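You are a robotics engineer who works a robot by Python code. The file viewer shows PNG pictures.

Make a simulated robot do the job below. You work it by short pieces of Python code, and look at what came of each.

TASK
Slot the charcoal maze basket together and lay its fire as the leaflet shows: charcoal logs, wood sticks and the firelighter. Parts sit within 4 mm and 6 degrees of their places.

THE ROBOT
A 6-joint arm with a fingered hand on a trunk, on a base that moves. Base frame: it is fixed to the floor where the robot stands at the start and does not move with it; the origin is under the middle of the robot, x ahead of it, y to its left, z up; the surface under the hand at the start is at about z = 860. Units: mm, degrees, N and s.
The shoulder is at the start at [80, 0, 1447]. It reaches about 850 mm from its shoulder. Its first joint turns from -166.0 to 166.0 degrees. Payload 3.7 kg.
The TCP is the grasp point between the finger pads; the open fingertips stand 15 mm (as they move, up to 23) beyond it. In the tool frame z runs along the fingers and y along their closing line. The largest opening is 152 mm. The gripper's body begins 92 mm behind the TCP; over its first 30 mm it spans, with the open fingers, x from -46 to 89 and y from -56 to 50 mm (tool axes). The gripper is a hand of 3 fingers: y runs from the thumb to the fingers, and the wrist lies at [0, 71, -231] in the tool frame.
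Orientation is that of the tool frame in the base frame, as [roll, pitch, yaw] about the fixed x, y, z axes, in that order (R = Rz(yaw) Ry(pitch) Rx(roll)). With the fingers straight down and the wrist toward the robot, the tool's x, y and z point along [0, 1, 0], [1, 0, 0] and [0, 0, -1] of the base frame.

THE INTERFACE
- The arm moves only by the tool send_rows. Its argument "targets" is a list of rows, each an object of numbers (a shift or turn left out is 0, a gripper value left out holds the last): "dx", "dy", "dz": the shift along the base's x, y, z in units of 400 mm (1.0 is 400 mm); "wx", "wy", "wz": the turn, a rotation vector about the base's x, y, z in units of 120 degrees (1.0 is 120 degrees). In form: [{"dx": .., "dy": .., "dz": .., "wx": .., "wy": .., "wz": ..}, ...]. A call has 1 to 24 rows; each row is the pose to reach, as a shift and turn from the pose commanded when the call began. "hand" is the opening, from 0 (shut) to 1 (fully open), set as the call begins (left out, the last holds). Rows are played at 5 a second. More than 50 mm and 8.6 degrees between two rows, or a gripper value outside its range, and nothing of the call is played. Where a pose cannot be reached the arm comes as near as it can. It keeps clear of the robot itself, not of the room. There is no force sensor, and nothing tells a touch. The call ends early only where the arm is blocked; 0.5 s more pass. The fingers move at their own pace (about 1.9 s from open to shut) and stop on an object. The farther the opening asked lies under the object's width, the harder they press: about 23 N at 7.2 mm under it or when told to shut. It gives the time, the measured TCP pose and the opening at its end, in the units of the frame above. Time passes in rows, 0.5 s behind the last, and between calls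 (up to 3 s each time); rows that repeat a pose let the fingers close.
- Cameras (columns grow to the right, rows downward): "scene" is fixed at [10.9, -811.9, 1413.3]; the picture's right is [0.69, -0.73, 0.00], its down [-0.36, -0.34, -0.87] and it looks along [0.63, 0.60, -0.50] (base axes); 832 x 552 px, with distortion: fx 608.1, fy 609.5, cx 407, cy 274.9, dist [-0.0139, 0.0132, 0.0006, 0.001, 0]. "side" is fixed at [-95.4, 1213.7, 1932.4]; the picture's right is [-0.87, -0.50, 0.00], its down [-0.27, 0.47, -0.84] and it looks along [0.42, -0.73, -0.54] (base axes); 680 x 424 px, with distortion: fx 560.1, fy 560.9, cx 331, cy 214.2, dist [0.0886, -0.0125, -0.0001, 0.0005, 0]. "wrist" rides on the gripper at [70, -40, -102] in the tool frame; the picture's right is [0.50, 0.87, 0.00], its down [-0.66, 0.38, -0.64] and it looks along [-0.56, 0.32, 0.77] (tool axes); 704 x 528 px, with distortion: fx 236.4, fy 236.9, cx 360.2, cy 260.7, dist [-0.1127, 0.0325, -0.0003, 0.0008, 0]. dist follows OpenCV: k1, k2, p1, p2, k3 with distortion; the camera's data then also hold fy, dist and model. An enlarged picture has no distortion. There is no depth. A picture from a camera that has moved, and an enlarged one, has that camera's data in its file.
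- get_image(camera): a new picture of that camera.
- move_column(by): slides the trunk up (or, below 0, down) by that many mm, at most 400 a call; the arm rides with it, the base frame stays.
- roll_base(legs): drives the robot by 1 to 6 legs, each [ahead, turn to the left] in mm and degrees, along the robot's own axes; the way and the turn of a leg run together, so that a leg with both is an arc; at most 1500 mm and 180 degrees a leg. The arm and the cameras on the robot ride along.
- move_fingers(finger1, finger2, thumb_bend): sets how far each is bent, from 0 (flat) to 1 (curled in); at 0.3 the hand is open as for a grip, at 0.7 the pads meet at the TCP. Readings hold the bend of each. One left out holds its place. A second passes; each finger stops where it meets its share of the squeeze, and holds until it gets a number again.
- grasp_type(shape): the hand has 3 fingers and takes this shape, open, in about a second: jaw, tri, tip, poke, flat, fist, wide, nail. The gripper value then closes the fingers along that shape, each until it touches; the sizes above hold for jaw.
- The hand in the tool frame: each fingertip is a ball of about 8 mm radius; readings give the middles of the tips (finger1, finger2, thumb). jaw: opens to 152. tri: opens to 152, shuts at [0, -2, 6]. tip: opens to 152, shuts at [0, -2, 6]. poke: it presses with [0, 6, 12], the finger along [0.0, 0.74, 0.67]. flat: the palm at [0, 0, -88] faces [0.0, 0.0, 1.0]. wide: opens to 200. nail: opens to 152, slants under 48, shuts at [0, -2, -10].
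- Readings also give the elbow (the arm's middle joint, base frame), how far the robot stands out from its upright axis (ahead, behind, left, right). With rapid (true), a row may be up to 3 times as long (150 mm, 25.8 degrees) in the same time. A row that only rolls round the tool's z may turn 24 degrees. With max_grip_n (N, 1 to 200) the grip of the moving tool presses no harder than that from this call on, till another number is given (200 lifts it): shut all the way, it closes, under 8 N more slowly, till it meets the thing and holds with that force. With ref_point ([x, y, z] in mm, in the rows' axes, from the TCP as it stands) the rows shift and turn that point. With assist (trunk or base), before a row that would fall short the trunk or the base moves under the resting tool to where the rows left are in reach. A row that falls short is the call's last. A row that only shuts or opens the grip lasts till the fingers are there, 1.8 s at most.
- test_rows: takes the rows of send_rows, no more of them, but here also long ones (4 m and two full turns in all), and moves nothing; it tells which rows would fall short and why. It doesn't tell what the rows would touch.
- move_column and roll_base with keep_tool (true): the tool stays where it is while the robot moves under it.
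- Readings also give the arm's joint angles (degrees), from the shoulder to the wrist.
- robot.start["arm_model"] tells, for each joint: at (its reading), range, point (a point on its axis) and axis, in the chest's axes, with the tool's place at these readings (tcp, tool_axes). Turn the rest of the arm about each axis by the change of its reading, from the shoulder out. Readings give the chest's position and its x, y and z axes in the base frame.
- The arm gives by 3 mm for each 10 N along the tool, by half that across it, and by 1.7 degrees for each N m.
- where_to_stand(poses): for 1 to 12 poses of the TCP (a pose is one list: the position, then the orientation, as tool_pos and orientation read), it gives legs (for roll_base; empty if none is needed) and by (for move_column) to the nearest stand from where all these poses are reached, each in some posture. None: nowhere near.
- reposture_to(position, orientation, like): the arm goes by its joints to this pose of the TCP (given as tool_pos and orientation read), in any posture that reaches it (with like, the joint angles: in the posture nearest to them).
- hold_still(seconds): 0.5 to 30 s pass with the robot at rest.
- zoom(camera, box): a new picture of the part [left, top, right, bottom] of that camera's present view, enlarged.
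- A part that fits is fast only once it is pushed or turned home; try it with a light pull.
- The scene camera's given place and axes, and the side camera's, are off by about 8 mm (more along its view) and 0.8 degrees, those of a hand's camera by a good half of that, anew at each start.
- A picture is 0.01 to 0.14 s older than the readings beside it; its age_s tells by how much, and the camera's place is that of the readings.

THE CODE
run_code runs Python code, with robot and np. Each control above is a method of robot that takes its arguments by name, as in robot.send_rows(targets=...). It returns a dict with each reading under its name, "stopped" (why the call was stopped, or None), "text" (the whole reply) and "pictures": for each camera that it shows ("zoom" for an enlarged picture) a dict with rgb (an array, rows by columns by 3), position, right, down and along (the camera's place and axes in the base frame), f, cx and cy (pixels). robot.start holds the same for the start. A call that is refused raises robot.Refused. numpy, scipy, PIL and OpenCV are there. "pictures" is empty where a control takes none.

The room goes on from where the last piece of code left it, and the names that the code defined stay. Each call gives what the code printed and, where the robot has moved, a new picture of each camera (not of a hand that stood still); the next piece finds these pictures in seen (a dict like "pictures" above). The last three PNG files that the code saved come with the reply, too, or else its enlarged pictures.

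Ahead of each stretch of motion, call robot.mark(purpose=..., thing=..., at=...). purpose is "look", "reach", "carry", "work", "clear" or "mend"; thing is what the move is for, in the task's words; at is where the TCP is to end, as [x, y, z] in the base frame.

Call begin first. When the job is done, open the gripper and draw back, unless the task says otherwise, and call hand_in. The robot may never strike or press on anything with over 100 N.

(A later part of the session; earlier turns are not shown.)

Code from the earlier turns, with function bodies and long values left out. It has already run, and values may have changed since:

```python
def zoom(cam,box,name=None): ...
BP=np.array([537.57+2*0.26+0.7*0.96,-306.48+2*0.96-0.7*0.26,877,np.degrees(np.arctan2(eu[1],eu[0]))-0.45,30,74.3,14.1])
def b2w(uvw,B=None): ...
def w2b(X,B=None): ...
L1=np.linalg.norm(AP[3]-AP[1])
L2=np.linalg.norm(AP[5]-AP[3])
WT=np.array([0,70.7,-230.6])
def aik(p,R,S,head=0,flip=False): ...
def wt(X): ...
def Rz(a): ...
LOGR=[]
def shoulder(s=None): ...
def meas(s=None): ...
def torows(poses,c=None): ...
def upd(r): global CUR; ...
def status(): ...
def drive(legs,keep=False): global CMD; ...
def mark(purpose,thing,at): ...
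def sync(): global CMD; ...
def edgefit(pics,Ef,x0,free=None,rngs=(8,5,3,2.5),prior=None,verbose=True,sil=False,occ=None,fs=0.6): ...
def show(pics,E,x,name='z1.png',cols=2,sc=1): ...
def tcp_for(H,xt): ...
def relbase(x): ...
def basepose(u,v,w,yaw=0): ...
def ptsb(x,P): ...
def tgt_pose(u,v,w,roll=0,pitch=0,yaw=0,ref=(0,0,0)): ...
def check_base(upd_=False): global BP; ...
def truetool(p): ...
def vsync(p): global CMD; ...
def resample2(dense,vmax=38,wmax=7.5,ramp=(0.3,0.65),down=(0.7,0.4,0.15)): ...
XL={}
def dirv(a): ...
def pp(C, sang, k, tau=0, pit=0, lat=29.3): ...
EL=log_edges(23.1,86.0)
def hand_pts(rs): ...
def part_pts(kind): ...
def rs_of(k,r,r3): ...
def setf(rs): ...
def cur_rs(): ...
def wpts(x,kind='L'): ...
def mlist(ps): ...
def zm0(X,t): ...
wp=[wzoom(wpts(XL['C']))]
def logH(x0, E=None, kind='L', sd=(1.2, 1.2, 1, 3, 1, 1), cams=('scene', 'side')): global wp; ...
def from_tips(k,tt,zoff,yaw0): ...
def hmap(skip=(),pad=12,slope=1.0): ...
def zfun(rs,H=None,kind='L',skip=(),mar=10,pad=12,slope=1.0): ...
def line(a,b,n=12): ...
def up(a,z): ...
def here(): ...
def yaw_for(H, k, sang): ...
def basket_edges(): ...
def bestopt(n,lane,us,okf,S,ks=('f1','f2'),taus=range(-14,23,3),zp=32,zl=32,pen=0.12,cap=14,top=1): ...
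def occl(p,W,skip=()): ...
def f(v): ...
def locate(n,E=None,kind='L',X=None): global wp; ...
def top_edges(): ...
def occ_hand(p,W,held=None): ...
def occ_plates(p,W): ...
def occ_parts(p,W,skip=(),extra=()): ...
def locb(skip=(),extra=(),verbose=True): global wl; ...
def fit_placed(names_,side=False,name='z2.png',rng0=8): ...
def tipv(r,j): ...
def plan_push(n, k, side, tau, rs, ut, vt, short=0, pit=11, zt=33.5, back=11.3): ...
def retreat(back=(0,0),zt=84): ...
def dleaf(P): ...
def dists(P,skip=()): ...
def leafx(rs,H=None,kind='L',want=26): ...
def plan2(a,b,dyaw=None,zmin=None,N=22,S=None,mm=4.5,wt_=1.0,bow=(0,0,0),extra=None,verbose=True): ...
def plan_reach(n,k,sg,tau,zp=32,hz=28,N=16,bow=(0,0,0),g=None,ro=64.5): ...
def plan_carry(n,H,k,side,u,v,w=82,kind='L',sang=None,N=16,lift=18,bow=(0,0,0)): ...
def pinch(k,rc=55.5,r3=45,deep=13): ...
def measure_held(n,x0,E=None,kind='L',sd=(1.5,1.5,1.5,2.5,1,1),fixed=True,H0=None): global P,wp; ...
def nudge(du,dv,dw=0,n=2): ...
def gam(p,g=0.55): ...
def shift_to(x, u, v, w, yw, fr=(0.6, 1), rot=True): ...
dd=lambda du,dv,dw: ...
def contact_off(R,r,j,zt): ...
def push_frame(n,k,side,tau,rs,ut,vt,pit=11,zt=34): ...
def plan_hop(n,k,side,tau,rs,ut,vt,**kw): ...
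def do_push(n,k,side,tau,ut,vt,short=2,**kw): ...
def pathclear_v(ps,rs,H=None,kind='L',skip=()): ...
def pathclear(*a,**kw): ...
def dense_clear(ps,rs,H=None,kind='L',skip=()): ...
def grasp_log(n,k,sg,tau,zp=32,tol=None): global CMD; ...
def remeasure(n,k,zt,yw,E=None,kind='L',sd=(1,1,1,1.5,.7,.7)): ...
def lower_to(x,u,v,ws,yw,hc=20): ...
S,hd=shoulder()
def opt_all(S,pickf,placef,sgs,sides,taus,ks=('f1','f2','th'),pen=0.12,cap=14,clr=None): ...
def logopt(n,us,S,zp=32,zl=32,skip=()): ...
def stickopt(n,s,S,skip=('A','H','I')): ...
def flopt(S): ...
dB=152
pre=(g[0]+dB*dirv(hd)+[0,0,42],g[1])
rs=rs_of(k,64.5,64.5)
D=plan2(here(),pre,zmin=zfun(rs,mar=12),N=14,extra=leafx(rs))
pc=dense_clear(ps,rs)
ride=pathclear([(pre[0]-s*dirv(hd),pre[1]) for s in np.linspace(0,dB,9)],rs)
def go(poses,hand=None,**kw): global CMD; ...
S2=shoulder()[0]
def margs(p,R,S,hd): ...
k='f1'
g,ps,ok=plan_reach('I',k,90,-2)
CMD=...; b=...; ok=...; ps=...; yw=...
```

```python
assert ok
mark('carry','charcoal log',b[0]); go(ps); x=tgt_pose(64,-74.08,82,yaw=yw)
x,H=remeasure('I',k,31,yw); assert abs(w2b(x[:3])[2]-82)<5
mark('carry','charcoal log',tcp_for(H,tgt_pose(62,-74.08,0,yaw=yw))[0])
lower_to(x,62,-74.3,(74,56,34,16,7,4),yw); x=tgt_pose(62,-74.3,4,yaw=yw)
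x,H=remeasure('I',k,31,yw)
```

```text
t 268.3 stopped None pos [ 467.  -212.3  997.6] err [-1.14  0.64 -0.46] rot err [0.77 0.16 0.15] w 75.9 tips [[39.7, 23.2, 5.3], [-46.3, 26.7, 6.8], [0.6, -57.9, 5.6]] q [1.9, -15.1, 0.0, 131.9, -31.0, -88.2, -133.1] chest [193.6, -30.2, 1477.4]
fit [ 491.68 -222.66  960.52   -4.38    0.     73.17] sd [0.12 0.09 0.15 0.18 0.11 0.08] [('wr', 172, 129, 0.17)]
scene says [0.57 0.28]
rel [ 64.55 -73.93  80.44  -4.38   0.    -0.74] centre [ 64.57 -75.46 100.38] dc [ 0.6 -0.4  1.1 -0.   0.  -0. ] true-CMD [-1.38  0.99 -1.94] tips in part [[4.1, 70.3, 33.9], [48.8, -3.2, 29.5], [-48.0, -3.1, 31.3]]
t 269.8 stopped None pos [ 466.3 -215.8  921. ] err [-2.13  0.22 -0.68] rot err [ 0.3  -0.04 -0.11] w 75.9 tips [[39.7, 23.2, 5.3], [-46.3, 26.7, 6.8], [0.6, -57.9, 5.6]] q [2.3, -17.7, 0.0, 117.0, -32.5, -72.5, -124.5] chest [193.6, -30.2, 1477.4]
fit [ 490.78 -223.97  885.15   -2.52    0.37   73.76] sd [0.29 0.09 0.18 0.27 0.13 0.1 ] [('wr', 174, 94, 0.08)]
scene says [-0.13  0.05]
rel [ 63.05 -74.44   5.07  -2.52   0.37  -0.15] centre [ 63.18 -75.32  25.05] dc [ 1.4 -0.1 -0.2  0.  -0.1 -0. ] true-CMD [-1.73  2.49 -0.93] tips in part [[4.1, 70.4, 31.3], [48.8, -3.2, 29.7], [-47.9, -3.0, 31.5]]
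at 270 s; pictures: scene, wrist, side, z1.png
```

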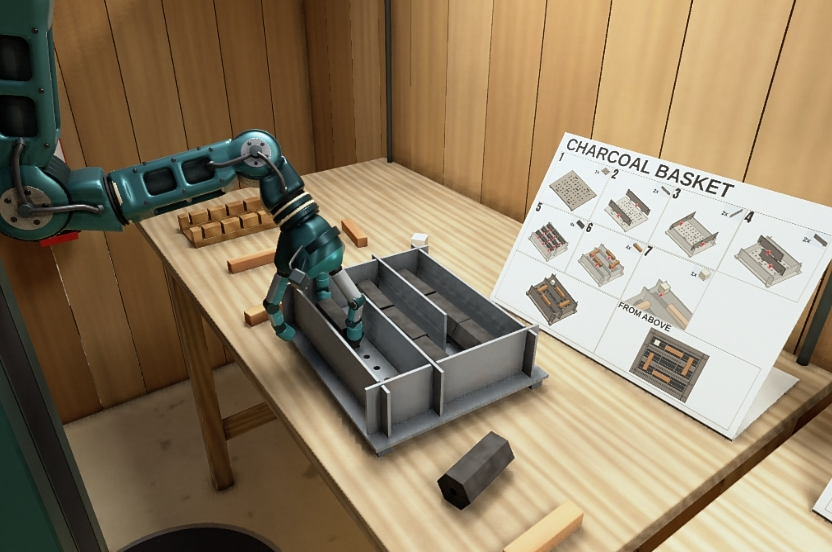

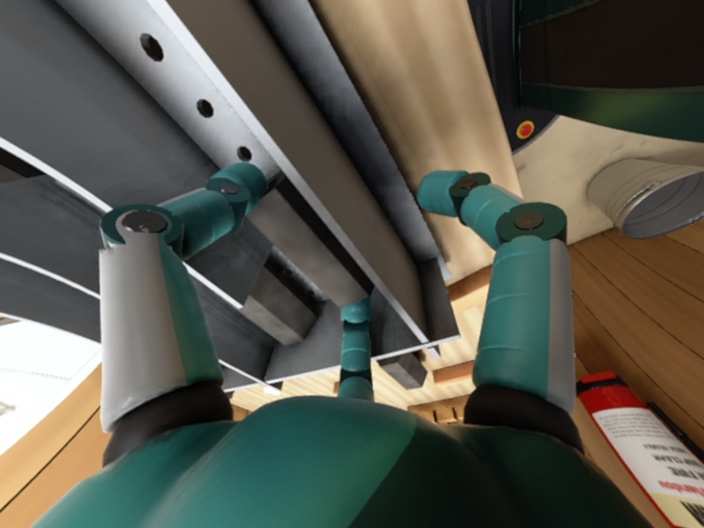

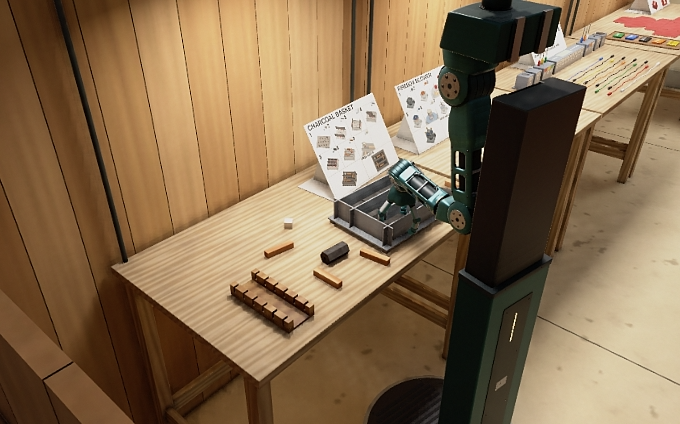

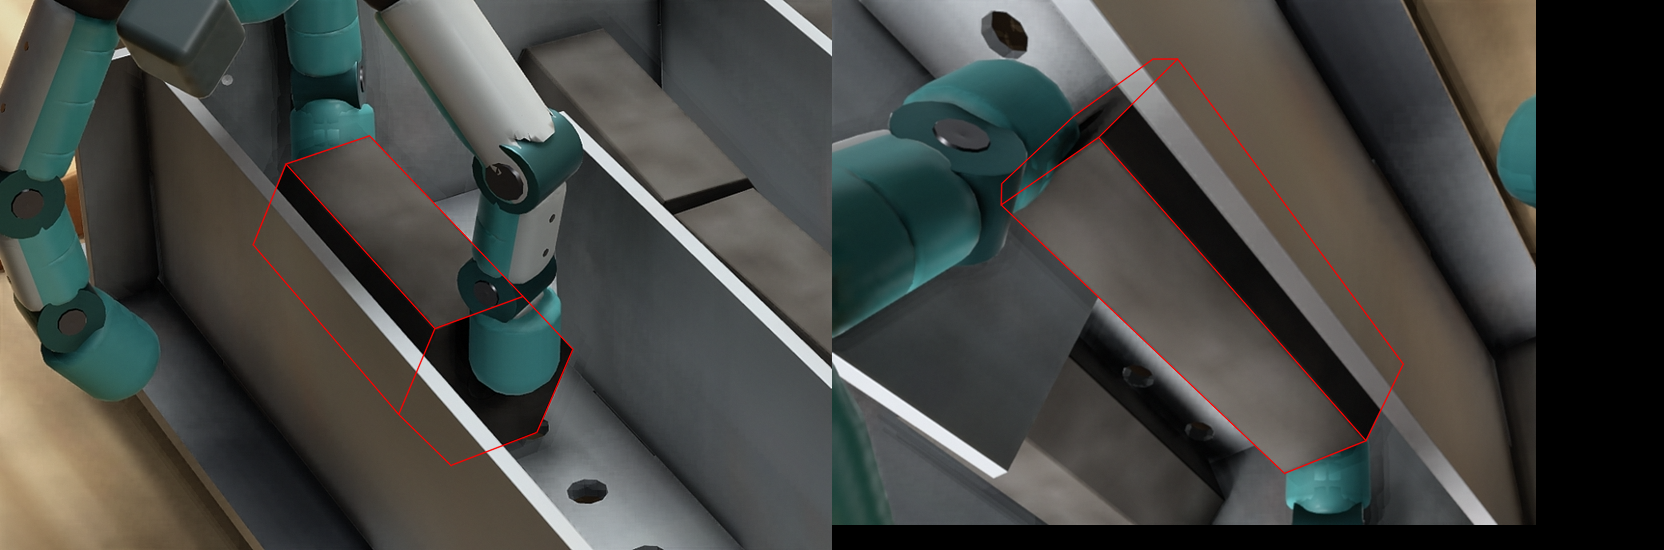

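```python
shift_to(x,63,-74.3,-0.9,yw); rs=cur_rs()
mark('clear','charcoal log',CMD[0]+[0,0,50]); setf({'f2':rs['f2']+4.5,'th':rs['th']+4.5})
XL['I']=basepose(63,-74.2,0,yw); dc=locb(verbose=False); vsync(wl[0])
ps=retreat(zt=84); go(ps)
fit_placed(['I'],name='z3.png'); vsync(wl[0])
g,ps,ok=plan_reach('A',k,-90,2)
```

```text
t 270.5 stopped None pos [ 469.8 -216.2  915.5] err [ 0.44  0.28 -0.23] rot err [ 0.35 -0.23 -0.01] w 75.9 tips [[39.7, 23.2, 5.3], [-46.3, 26.7, 6.8], [0.6, -57.9, 5.6]] q [2.3, -17.3, 0.0, 115.4, -32.6, -71.4, -123.8] chest [193.7, -30.3, 1477.5]
t 271.6 stopped None pos [ 467.6 -216.6  914. ] err [-1.76 -0.12 -1.73] rot err [ 0.35 -0.23 -0.01] w 80.9 tips [[39.7, 23.2, 5.3], [-51.0, 30.1, 6.3], [0.2, -64.5, 6.2]] q [2.3, -17.4, 0.0, 115.3, -32.7, -71.3, -123.7] chest [193.7, -30.2, 1477.4]
[0.5, 0.43, 0.42] [46.0, 59.2, 64.5]
Ep:3 Ep:4 Ep:8 Ep:15 [6, 6, 6, 7]
t 272.8 stopped None pos [ 468.8 -215.7  973.5] err [-0.58 -1.08  1.19] rot err [ 0.03  0.01 -0.03] w 80.5 tips [[39.7, 23.2, 5.3], [-51.0, 30.1, 6.3], [-0.2, -63.5, 6.0]] q [1.9, -16.1, 0.0, 127.2, -31.3, -82.6, -130.5] chest [193.8, -30.3, 1477.4]
fit [ 492.09 -225.76  880.08    0.      0.     73.87] sd [0.05 0.09 0.09] [('sc', 137, 80, 0.29), ('wr', 143, 60, 0.53)]
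I [ 61.7  -72.69  -0.04]
plan dyaw -72 max tilt 3.0 min margin 6.2 len 395 nfev 9 cost 8.6
14 [8, 11, 17, 15, 10, 7, 6, 6, 9, 13, 19, 23, 23, 21, 13]
Ep:15 Ep:30 D180:45 D180:59 D180:79 Em:91 Em:100 Em:94 Snea:74 Em:43 Em:10 Em:2 Em:5 Em:8 A:6
at 273 s; pictures: scene, wrist, side, z3.png
```

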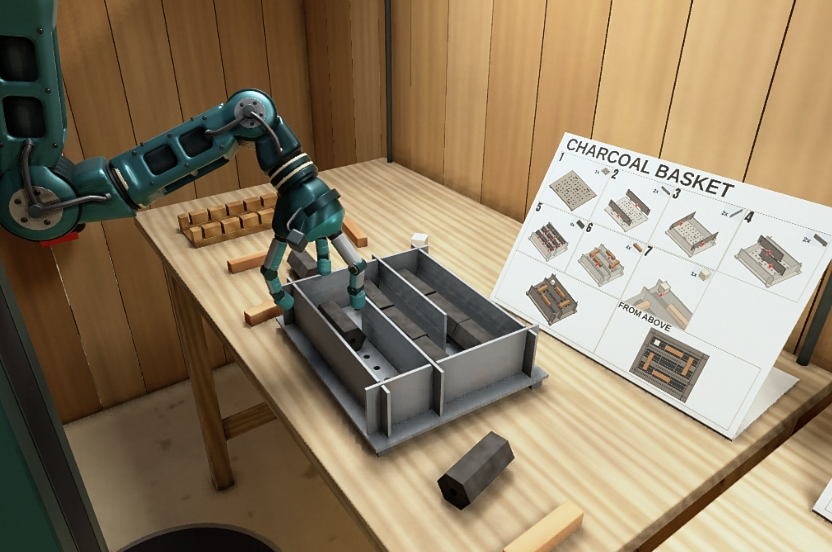

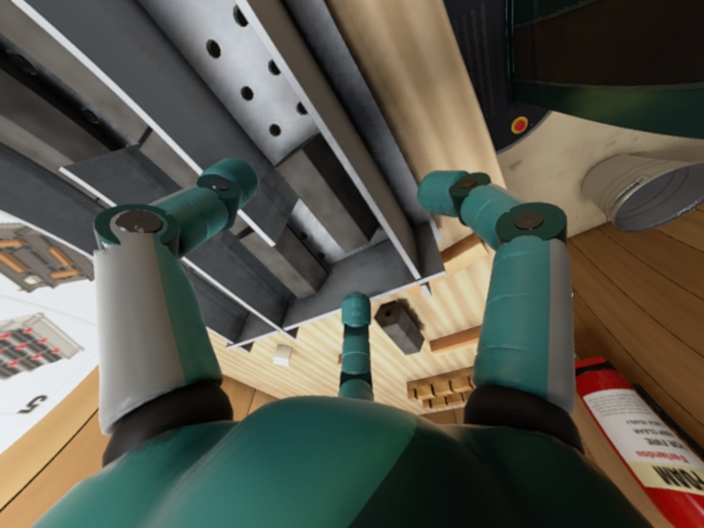

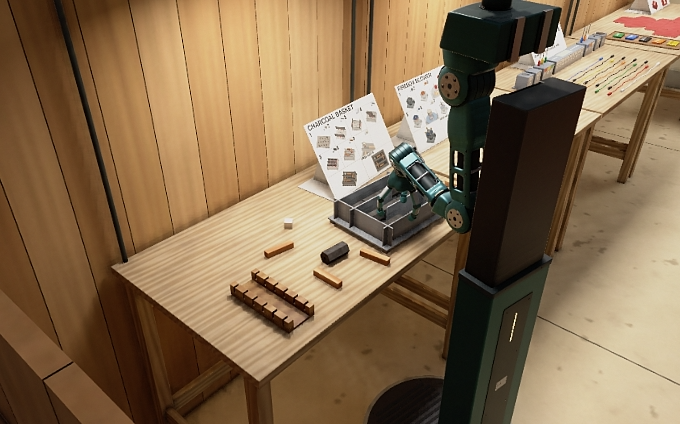

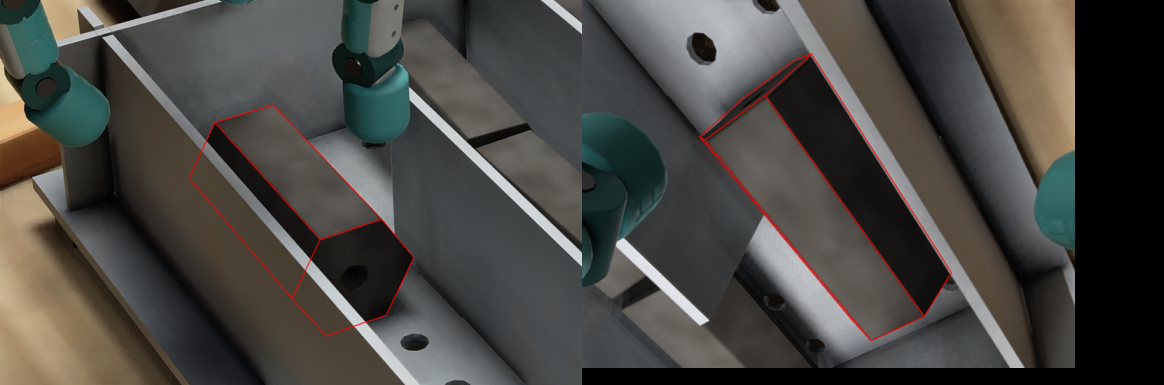

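```python
print([np.r_[wt(p[0]),p[0][2]].round().tolist() for p in ps+[g]]); print(wt(XL['A'][:3]),XL['A'])
P_,Rr=hand_pts(rs_of(k,64.5,64.5))
for q in (ps[-3],g):
    W=P_@q[1].T+q[0]; o=dists(W); i=np.argmin(o['Em']-Rr); print(i,w2b(W[i]),(o['Em']-Rr)[i])
```

```text
[[112.0, -120.0, 979.0], [112.0, -139.0, 994.0], [114.0, -169.0, 1016.0], [116.0, -200.0, 1037.0], [117.0, -232.0, 1054.0], [119.0, -262.0, 1065.0], [120.0, -292.0, 1067.0], [122.0, -321.0, 1058.0], [124.0, -348.0, 1035.0], [125.0, -369.0, 1004.0], [126.0, -386.0, 971.0], [126.0, -395.0, 946.0], [127.0, -400.0, 932.0], [127.0, -402.0, 927.0], [127.0, -402.0, 899.0]]
[ 133.31 -430.52] [ 425.29 -530.54  860.08    0.      0.    181.09]
1 [-152.3   -83.56   74.64] 5.262797516407211
2 [-158.44  -80.61   38.63] 9.805210256896398
at 273 s; pictures: none, as the robot has not moved
```

```python
g=pp(XL['A'][:3]+[0,0,32],XL['A'][5]-90,k,4); rs=rs_of(k,62.5,62.5); top=(g[0]+[0,0,84]+4*dirv(BP[3]+180),g[1]); hov=(g[0]+[0,0,30]+3*dirv(BP[3]+180),g[1])
D=plan2(here(),top,zmin=zfun(rs,mar=10),N=12)+line(top,hov)[1:]; ps=resample2(D); pc=dense_clear(ps+[g],rs); print(pc,mlist(ps+[g]),[int(p[0][2]) for p in ps])
assert min(int(s.split(':')[1]) for s in pc)>=4
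mark('reach','charcoal log',g[0]); go(ps,hand=(62.5-8)/76)
x,H=grasp_log('A',k,-90,4,zp=31.5); CMD=list(truetool(wp[0]))
yw,b,ps,ok=plan_carry('A',H,k,-1,-52,-73.5,lift=62)
print(pathclear([up(b,-z) for z in range(0,83,10)],cur_rs(),None,skip=('A',)),mlist([up(b,-82)]),[int(p[0][2]) for p in ps])
```

```text
plan dyaw -72 max tilt 4.0 min margin 7.3 len 296 nfev 4 cost 4.7
['Ep:15', 'Ep:26', 'D180:14', 'D180:14', 'D180:16', 'Em:15', 'Em:18', 'Em:19', 'Em:19', 'Em:23', 'Em:23', 'Em:17', 'Em:15', 'Em:14', 'A:4'] [8, 10, 14, 20, 23, 21, 19, 18, 17, 16, 18, 23, 19, 18, 10] [972, 974, 976, 978, 979, 980, 981, 982, 983, 983, 976, 950, 935, 930]
t 276.1 stopped None pos [ 422.4 -507.3  930.2] err [-1.51 -2.69  0.09] rot err [ 0.18 -0.24 -0.07] w 105.6 tips [[54.9, 30.8, 6.3], [-53.7, 30.8, 7.1], [-0.2, -63.5, 6.0]] q [40.5, 34.2, 0.0, 51.8, -37.9, -87.0, -93.2] chest [194.0, -29.4, 1477.7]
fit [ 426.42 -530.6   860.95   -0.03    0.07  181.05] sd [0.08 0.08 0.16 0.13 0.11 0.09] [('wr', 161, 122, 0.24)]
seen-known [ 1.12 -0.06  0.87 -0.03  0.07 -0.04] true-CMD [-2.11 -2.74 -1.52]
t 277.1 stopped None pos [ 425.8 -503.7  901. ] err [ 1.02 -1.27  1.43] rot err [ 0.18 -0.24 -0.03] w 105.6 tips [[54.9, 30.8, 6.3], [-53.7, 30.8, 7.1], [-0.2, -63.5, 6.0]] q [40.0, 35.8, 0.0, 42.7, -38.3, -81.4, -88.1] chest [194.1, -29.1, 1477.7]
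t 278.0 stopped None pos [ 425.7 -503.5  901. ] err [ 0.92 -1.07  1.43] rot err [ 0.32 -0.27 -0.04] w 76.3 tips [[40.6, 21.8, 7.1], [-46.7, 27.6, 7.4], [0.0, -58.0, 5.4]] q [40.0, 35.7, 0.0, 42.8, -38.3, -81.4, -88.1] chest [194.0, -28.9, 1477.7]
[0.5, 0.46, 0.45] [46.1, 54.2, 58.0]
fit [ 423.65 -528.83  860.96   -0.01    0.15  182.56] sd [0.07 0.1  0.12 0.18 0.13 0.07] [('wr', 169, 138, 0.11)]
tips in log [[-3.2, -72.6, 37.3], [-49.9, 1.2, 31.7], [47.7, 1.0, 33.5]] moved [-1.64  1.7   0.87 -0.01  0.15  1.5 ]
plan dyaw 71 max tilt 4.2 min margin 13.8 len 197 nfev 8 cost 3.1
180 15 [11, 15, 23, 19, 17, 17, 17, 18, 19, 21, 23, 19, 16, 14, 13]
tabl:2 tabl:9 Em:22 Em:26 D180:26 D180:17 D180:16 D180:22 Em:25 Em:25 D180:22 Em:20 D180:21 D180:23 D180:24
D180:46 D180:39 D180:32 D180:26 D180:23 D180:20 I:16 I:12 I:9 [20] [907, 922, 949, 974, 991, 1004, 1012, 1016, 1017, 1015, 1012, 1008, 1005, 1003, 1003]
at 278 s; pictures: scene, wrist, side, z2.png
```

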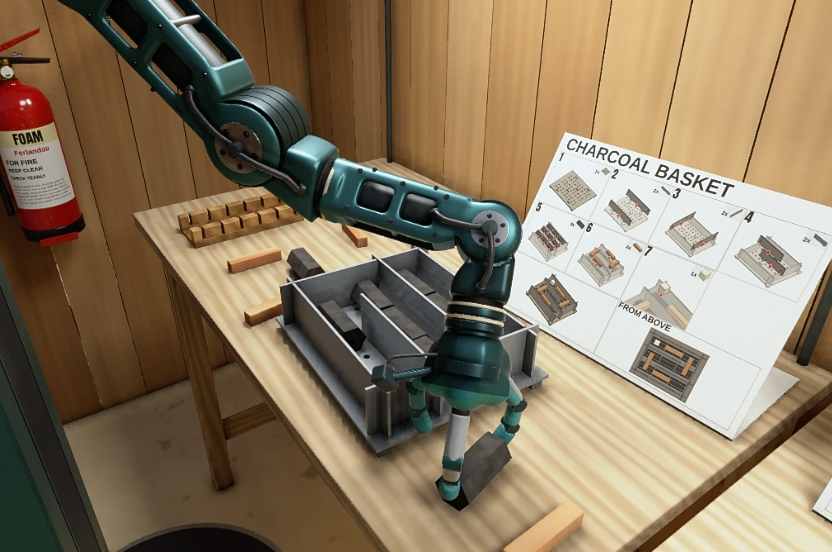

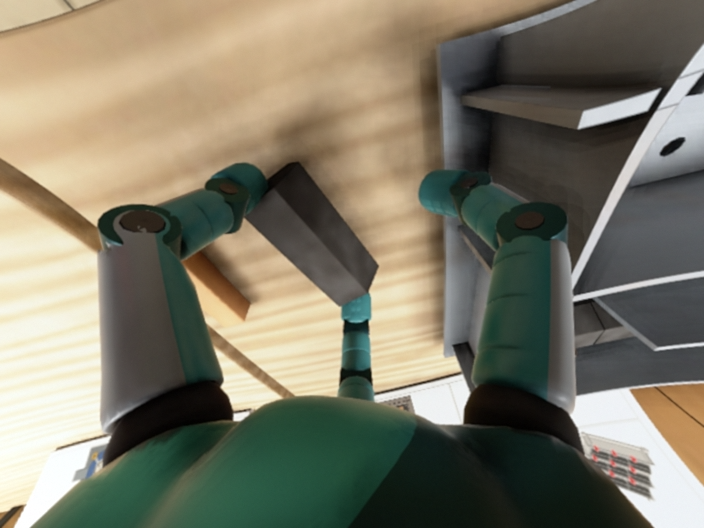

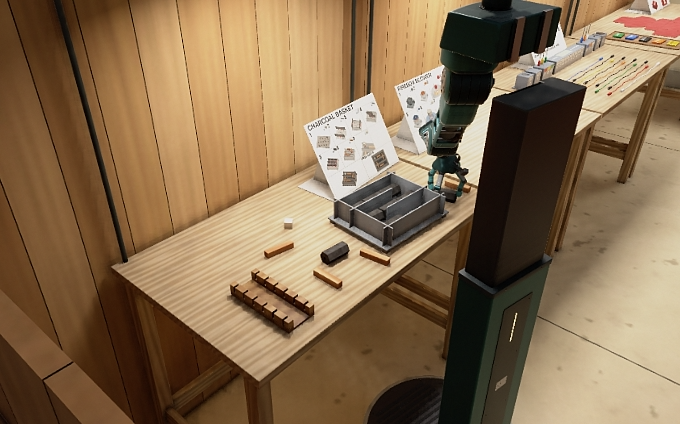

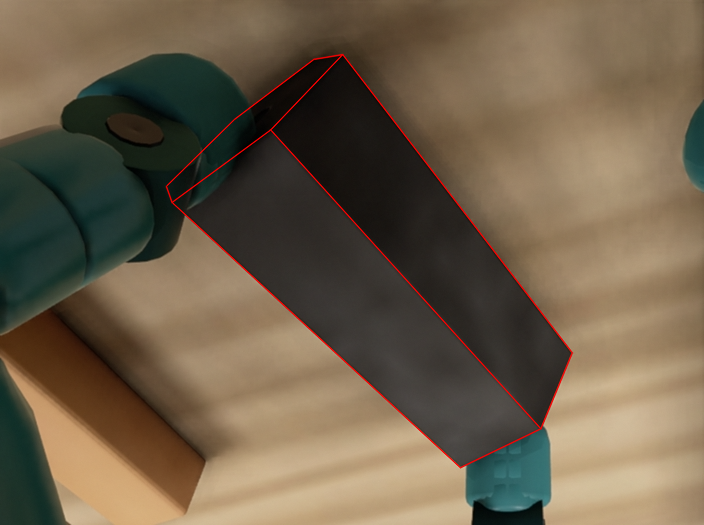

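```python
import inspect
print(k, yw, b[0] if hasattr(b,'__len__') else b)
print(here())
```

```text
f1 180 [ 435.66 -324.32 1003.14]
(array([ 425.73, -502.63,  902.02]), array([[-0.51,  0.86,  0.  ],
       [ 0.86,  0.51,  0.07],
       [ 0.06,  0.04, -1.  ]]))
at 278 s; pictures: none, as the robot has not moved
```

```python
robot.mark(purpose='carry',thing='charcoal log',at=[float(v) for v in b[0]])
go(ps)
x=tgt_pose(-52,-73.5,82,yaw=yw); x,H=remeasure('A',k,32.5,yw)
print(relbase(x), cur_rs())
```

```text
t 281.4 stopped None pos [ 435.2 -323.3 1003.6] err [-0.46  1.02  0.46] rot err [ 0.24 -0.18  0.1 ] w 75.6 tips [[40.6, 21.8, 7.1], [-46.7, 27.6, 7.4], [0.0, -58.0, 5.4]] q [27.1, -2.7, 0.0, 122.8, -19.2, -87.0, -158.2] chest [193.8, -29.5, 1478.2]
fit [ 460.58 -332.76  961.64    2.48   -0.29  253.64] sd [0.11 0.1  0.17 0.18 0.13 0.08] [('wr', 169, 117, 0.15)]
scene says [0.23 0.21]
rel [-49.85 -73.31  81.56   2.48  -0.29 179.73] centre [-49.74 -74.18 101.54] dc [ 0.6 -2.5  1.  -0.2  0.2 -0.1] true-CMD [-0.58  1.92 -0.71] tips in part [[-2.1, -72.2, 40.2], [-49.4, 1.0, 31.9], [48.2, 1.6, 32.8]]
[-49.85 -73.31  81.56   2.48  -0.29 179.73] {'f1': 46.08253465251234, 'f2': 54.24619802345599, 'th': 58.0}
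at 281 s; pictures: scene, wrist, side, z1.png
```

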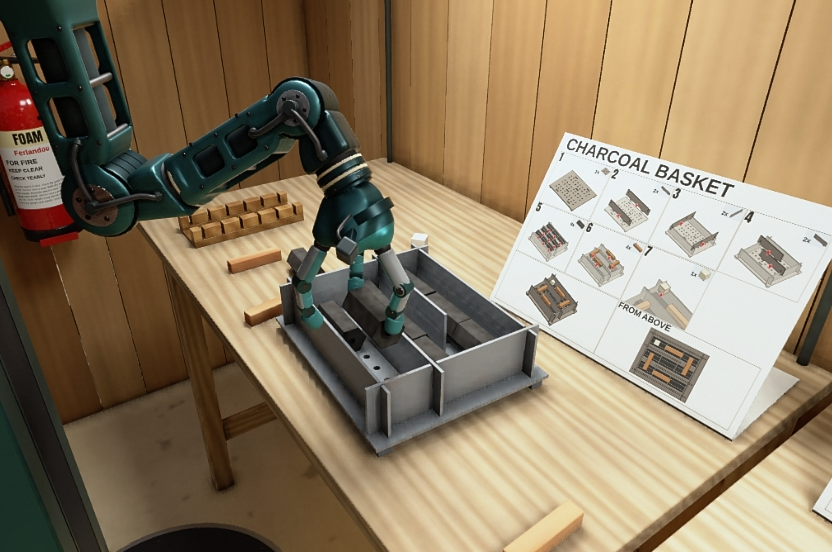

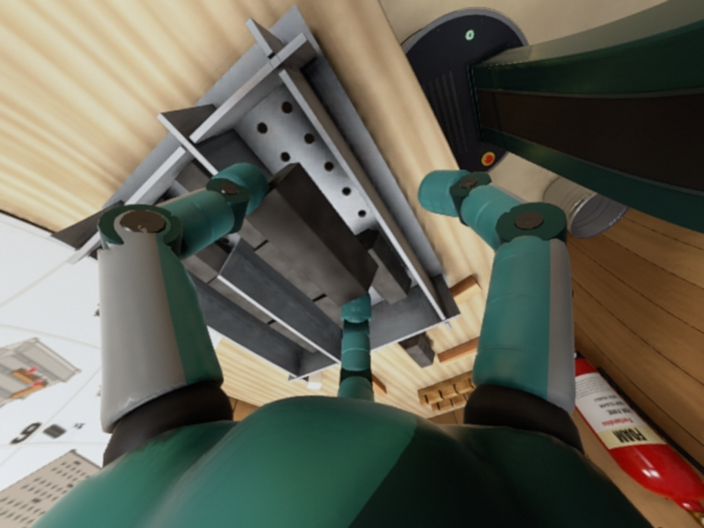

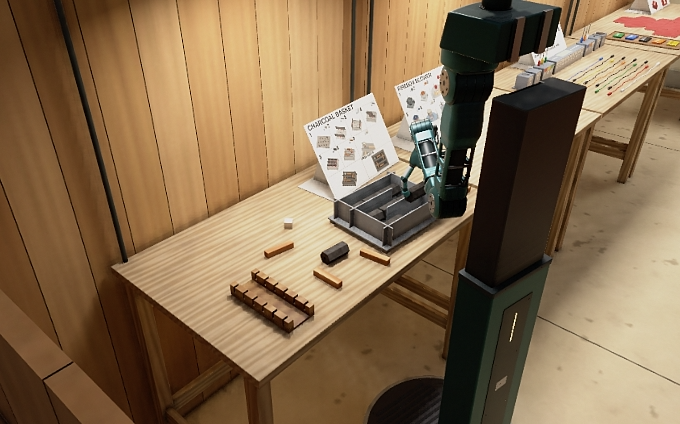

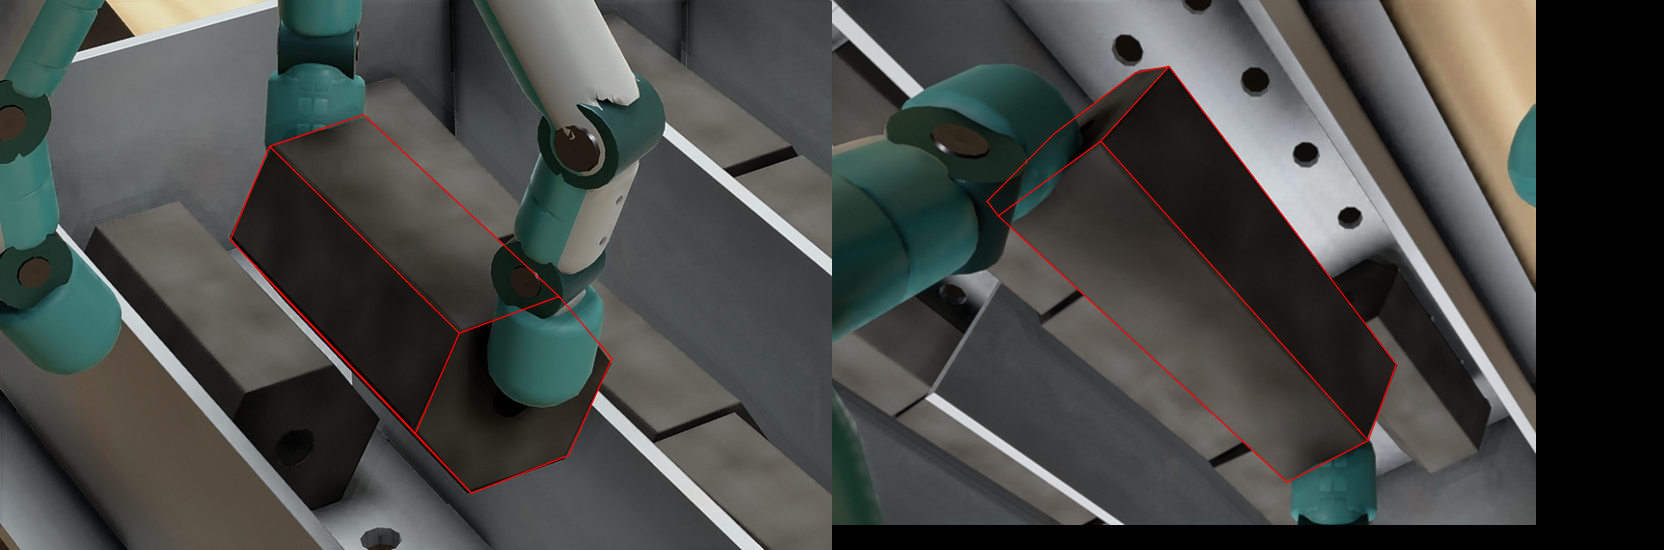

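```python
print(BP)
def path_c(x,pts,hc=20,dy=0):
    c=ptsb(x,[(0,0,hc)])[0]; a=here(); C=b2w(c); out=[]
    for i,(u,v,w) in enumerate(pts):
        t=min(1,(i+1)/2); out.append((b2w([u,v,w+hc])+Rz(dy*t)@(a[0]-C),Rz(dy*t)@a[1]))
    return out
ps=path_c(x,[(-50.5,-74,74),(-51,-73.8,54),(-51,-73.8,30),(-51,-73.8,13),(-49.5,-73.8,5),(-45,-73.8,4),(-39,-74,4),(-32,-74.3,4),(-25,-74.6,4),(-19.5,-74.9,4),(-17,-75,4)])
print(pathclear(ps,cur_rs(),skip=('A','I')),mlist(ps))
```

```text
[ 544.83 -305.18  880.08   73.91   30.03   74.08   14.01]
D180:40 D180:27 D180:20 D180:16 D180:15 D180:15 D180:15 D180:16 D180:16 D180:16 D180:16 [14, 15, 17, 18, 19, 20, 20, 19, 18, 17, 17]
at 281 s; pictures: none, as the robot has not moved
```

```python
robot.mark(purpose='work',thing='charcoal log',at=[float(v) for v in ps[-1][0]])
go(ps)
XL['I']=basepose(86.5,-73.8,0,XL['I'][5]-BP[3])
x,H=remeasure('A',k,32.5,yw); XL['A']=x
fit_placed(['I'])
```

```text
t 284.0 stopped None pos [ 442.2 -294.   925.9] err [-1.75 -1.36  0.3 ] rot err [ 0.13 -0.11  0.41] w 75.6 tips [[40.6, 21.8, 7.1], [-46.7, 27.6, 7.4], [0.0, -58.0, 5.4]] q [21.4, -8.7, 0.0, 111.6, -23.2, -72.7, -147.1] chest [193.8, -29.8, 1478.2]
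fit [ 466.41 -301.48  884.24   -1.18   -0.6   253.76] sd [0.28 0.1  0.18 0.34 0.12 0.09] [('wr', 169, 95, 0.19)]
scene says [-1.77  0.19]
rel [-18.18 -76.37   4.15  -1.18  -0.6  179.85] centre [-17.97 -75.96  24.15] dc [ 2.1  0.3  0.6  0.2 -0.   0. ] true-CMD [-0.88  1.17 -0.05] tips in part [[-2.2, -72.5, 36.1], [-49.4, 1.1, 32.4], [48.1, 1.6, 33.5]]
fit [ 496.31 -204.86  880.08    0.      0.     73.44] sd [0.05 0.11 0.08] [('sc', 134, 19, 0.75), ('wr', 161, 58, 0.16)]
I [ 82.94 -74.43  -0.47]
at 284 s; pictures: scene, wrist, side, z1.png, z2.png
```

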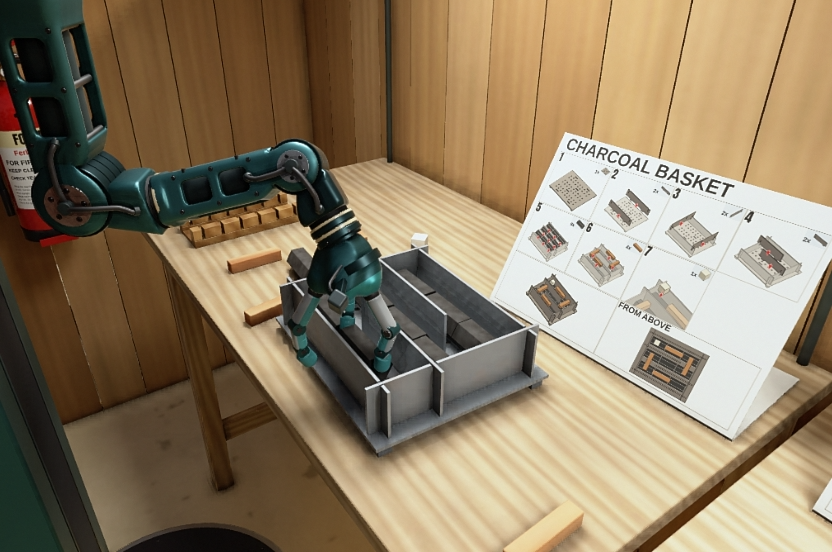

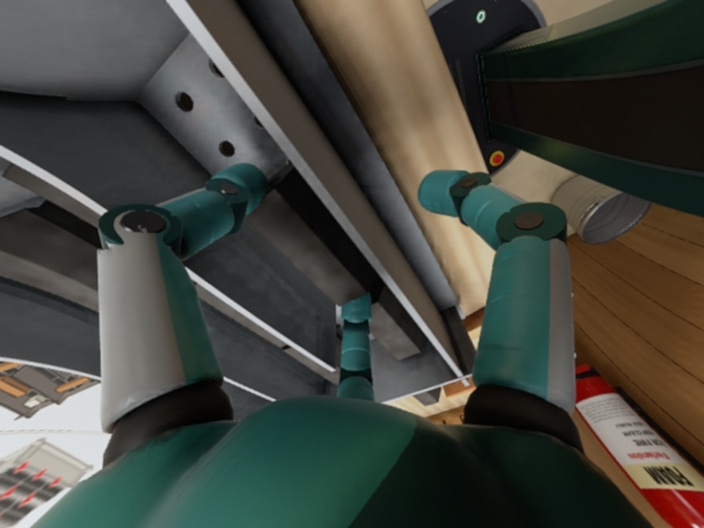

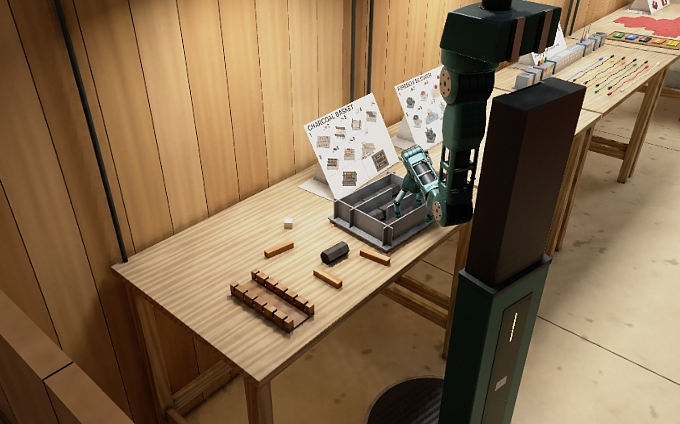

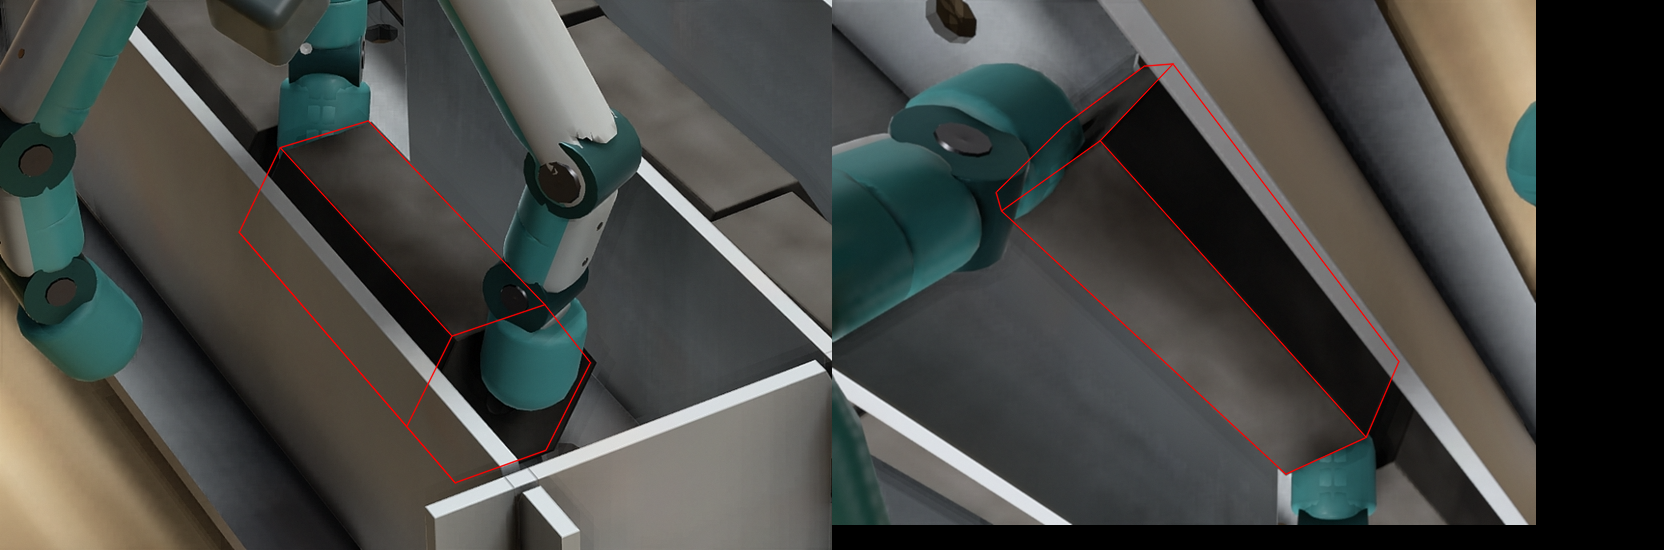

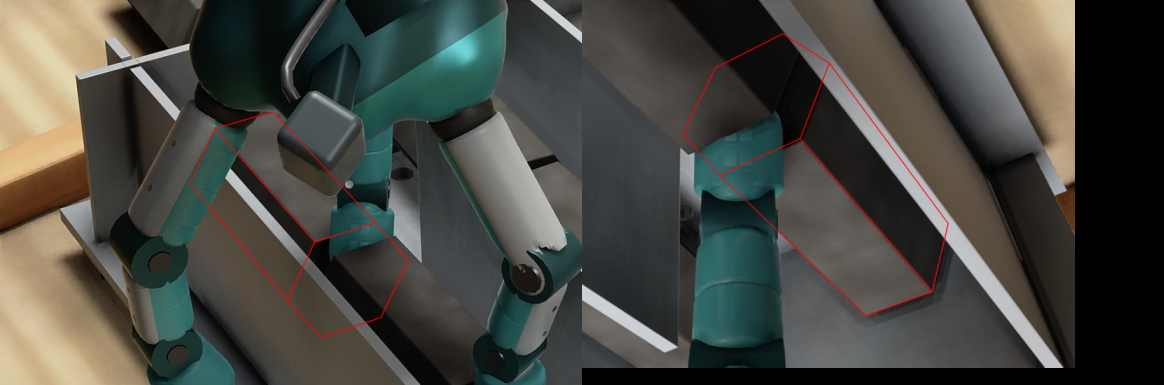

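```python
nudge(7,0.2,0,n=2)
XL['I']=basepose(89.9,-74.4,0,XL['I'][5]-BP[3])
x,H=remeasure('A',k,32.5,yw); XL['A']=x
fit_placed(['I'],side=True)
```

```text
t 284.8 stopped None pos [ 445.9 -285.   925.9] err [-0.18  0.97  0.3 ] rot err [ 0.13 -0.11  0.41] w 75.6 tips [[40.6, 21.8, 7.1], [-46.7, 27.6, 7.4], [0.0, -58.0, 5.4]] q [19.4, -9.3, 0.0, 112.2, -24.2, -73.5, -145.3] chest [193.9, -29.5, 1478.2]
fit [ 469.53 -292.94  884.36   -1.09   -0.48  253.78] sd [0.26 0.09 0.17 0.32 0.13 0.09] [('wr', 171, 97, 0.24)]
scene says [-1.37  0.27]
rel [ -9.11 -75.74   4.28  -1.09  -0.48 179.87] centre [ -8.94 -75.36  24.28] dc [ 2.2 -0.5  1.5  0.2 -0.   0.1] true-CMD [-0.02  2.96  0.1 ] tips in part [[-2.2, -72.5, 36.2], [-49.4, 1.1, 32.4], [48.1, 1.6, 33.6]]
fit [ 498.97 -194.94  880.08    0.      0.     74.41] sd [0.06 0.1  0.09] [('sc', 134, 22, 0.54), ('si', 88, 11, 0.77), ('wr', 160, 62, 0.36)]
I [ 93.21 -74.62   0.5 ]
at 285 s; pictures: scene, wrist, side, z1.png, z2.png
```

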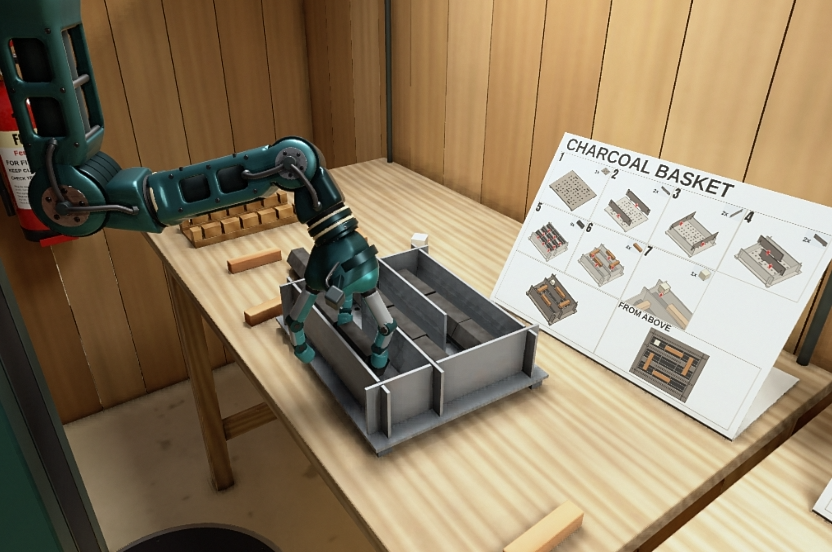

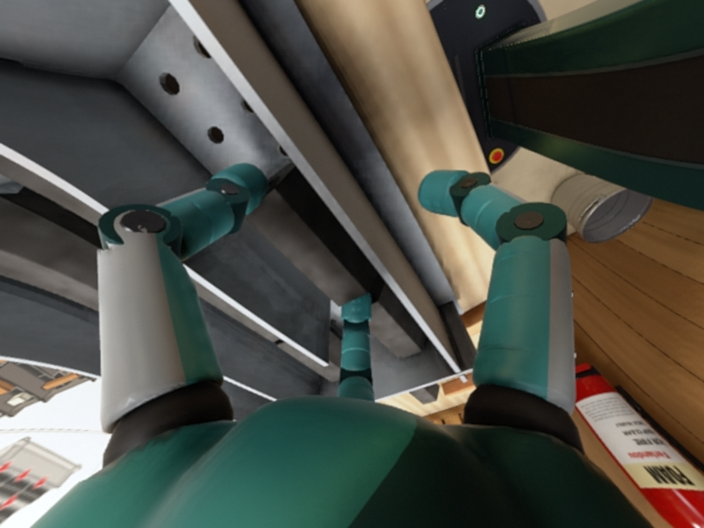

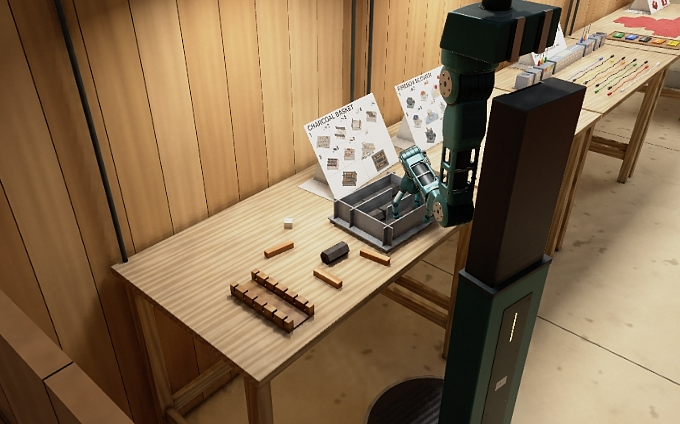

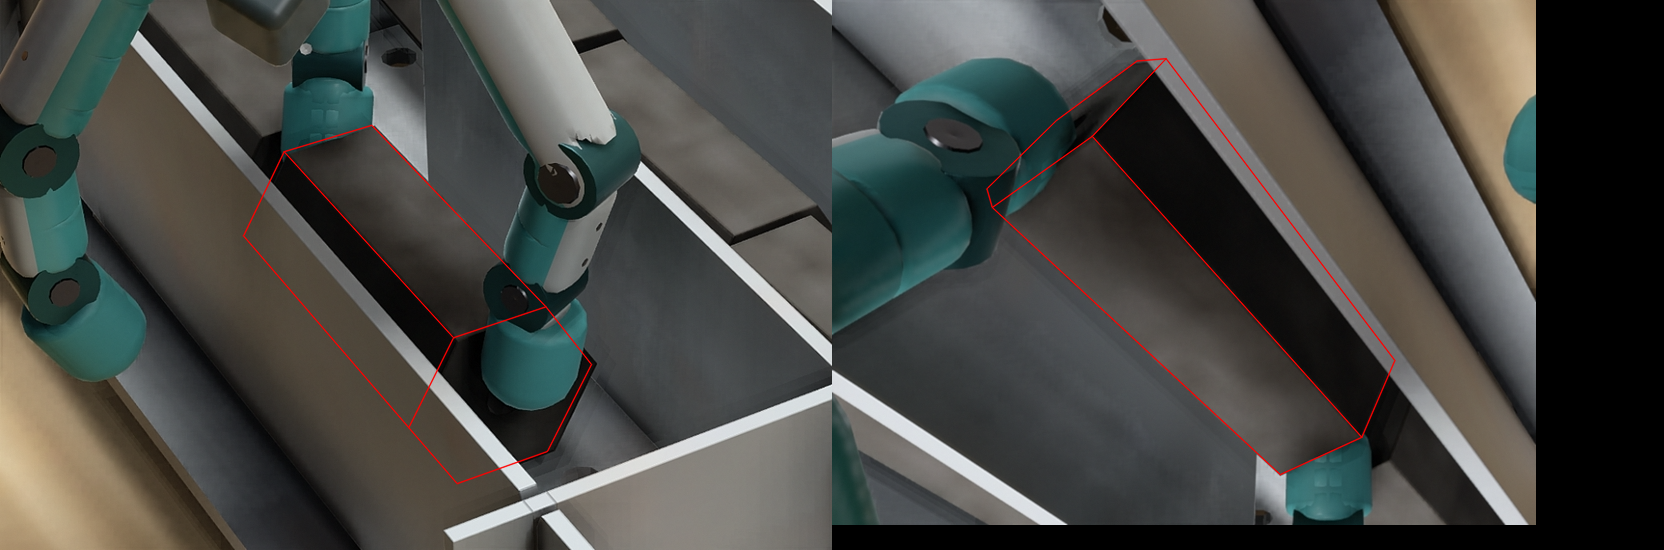

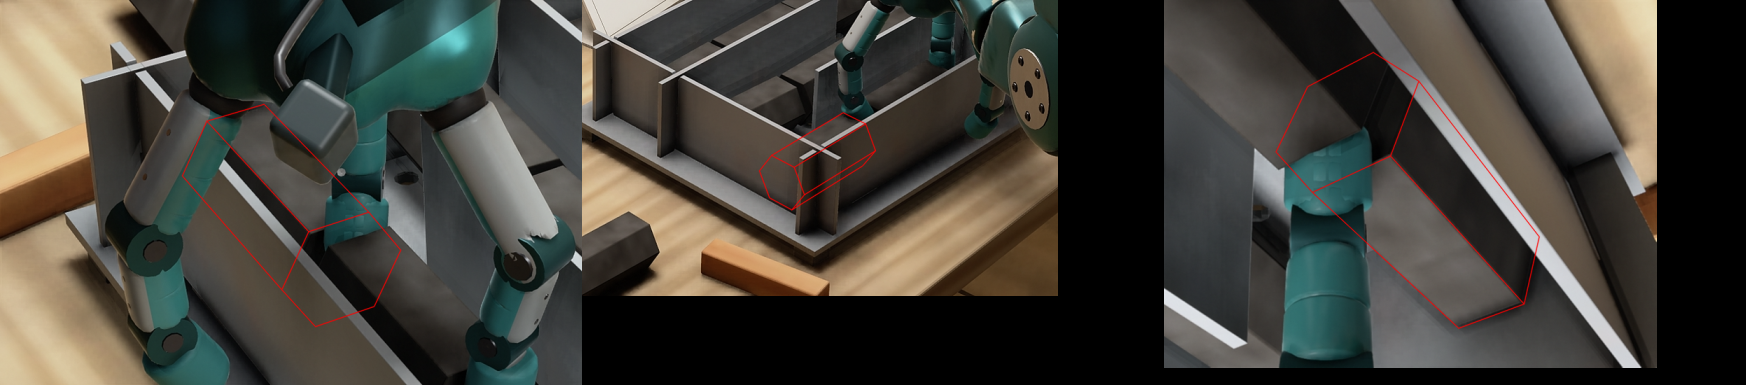

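```python
print(np.array([e[:2] for e in EL]).reshape(-1,3).min(0) if isinstance(EL,list) else type(EL))
check_base()
```

```text
[-43.  -23.1   0. ]
base moved [0. 0. 0.] n 0 rms nan
at 285 s; pictures: 1179_zoom.png
```

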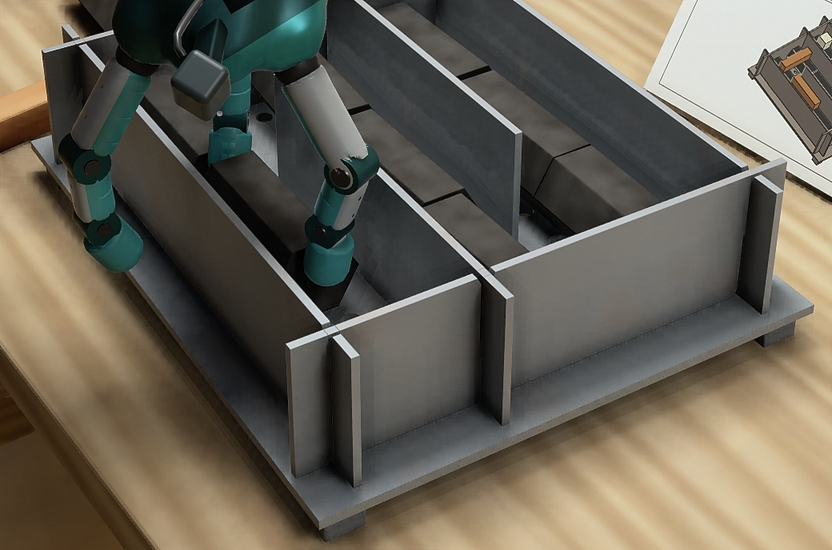

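```python
def basket_shift(cams=('scene',)):
    E=top_edges(); c=b2w([0,0,70]); E=[(a-c,b-c,n1,n2) for a,b,n1,n2 in E]; x0=np.r_[c,0,0,0]
    Pq=[zoom('scene',[265,240,420,460]),zoom('scene',[400,240,560,420])]
    oc=lambda p,W:occ_hand(p,W)|occ_plates(p,W)|occ_parts(p,W,())
    x=edgefit(Pq,lambda y:E,x0,free=[0,1,5],rngs=(4,3,2.5),occ=oc)
    print('basket shift uv',(w2b(x[:3])-w2b(c))[:2],'yaw',x[5]); show(Pq,E,x,'z1.png'); return x
xb=basket_shift()
```

```text
fit [ 544.9  -305.55  950.08    0.      0.     -0.08] sd [0.04 0.07 0.02] [('sc', 571, 430, 0.32), ('sc', 605, 450, 0.39)]
basket shift uv [-0.34  0.17] yaw -0.07986892782245597
at 285 s; pictures: z1.png
```

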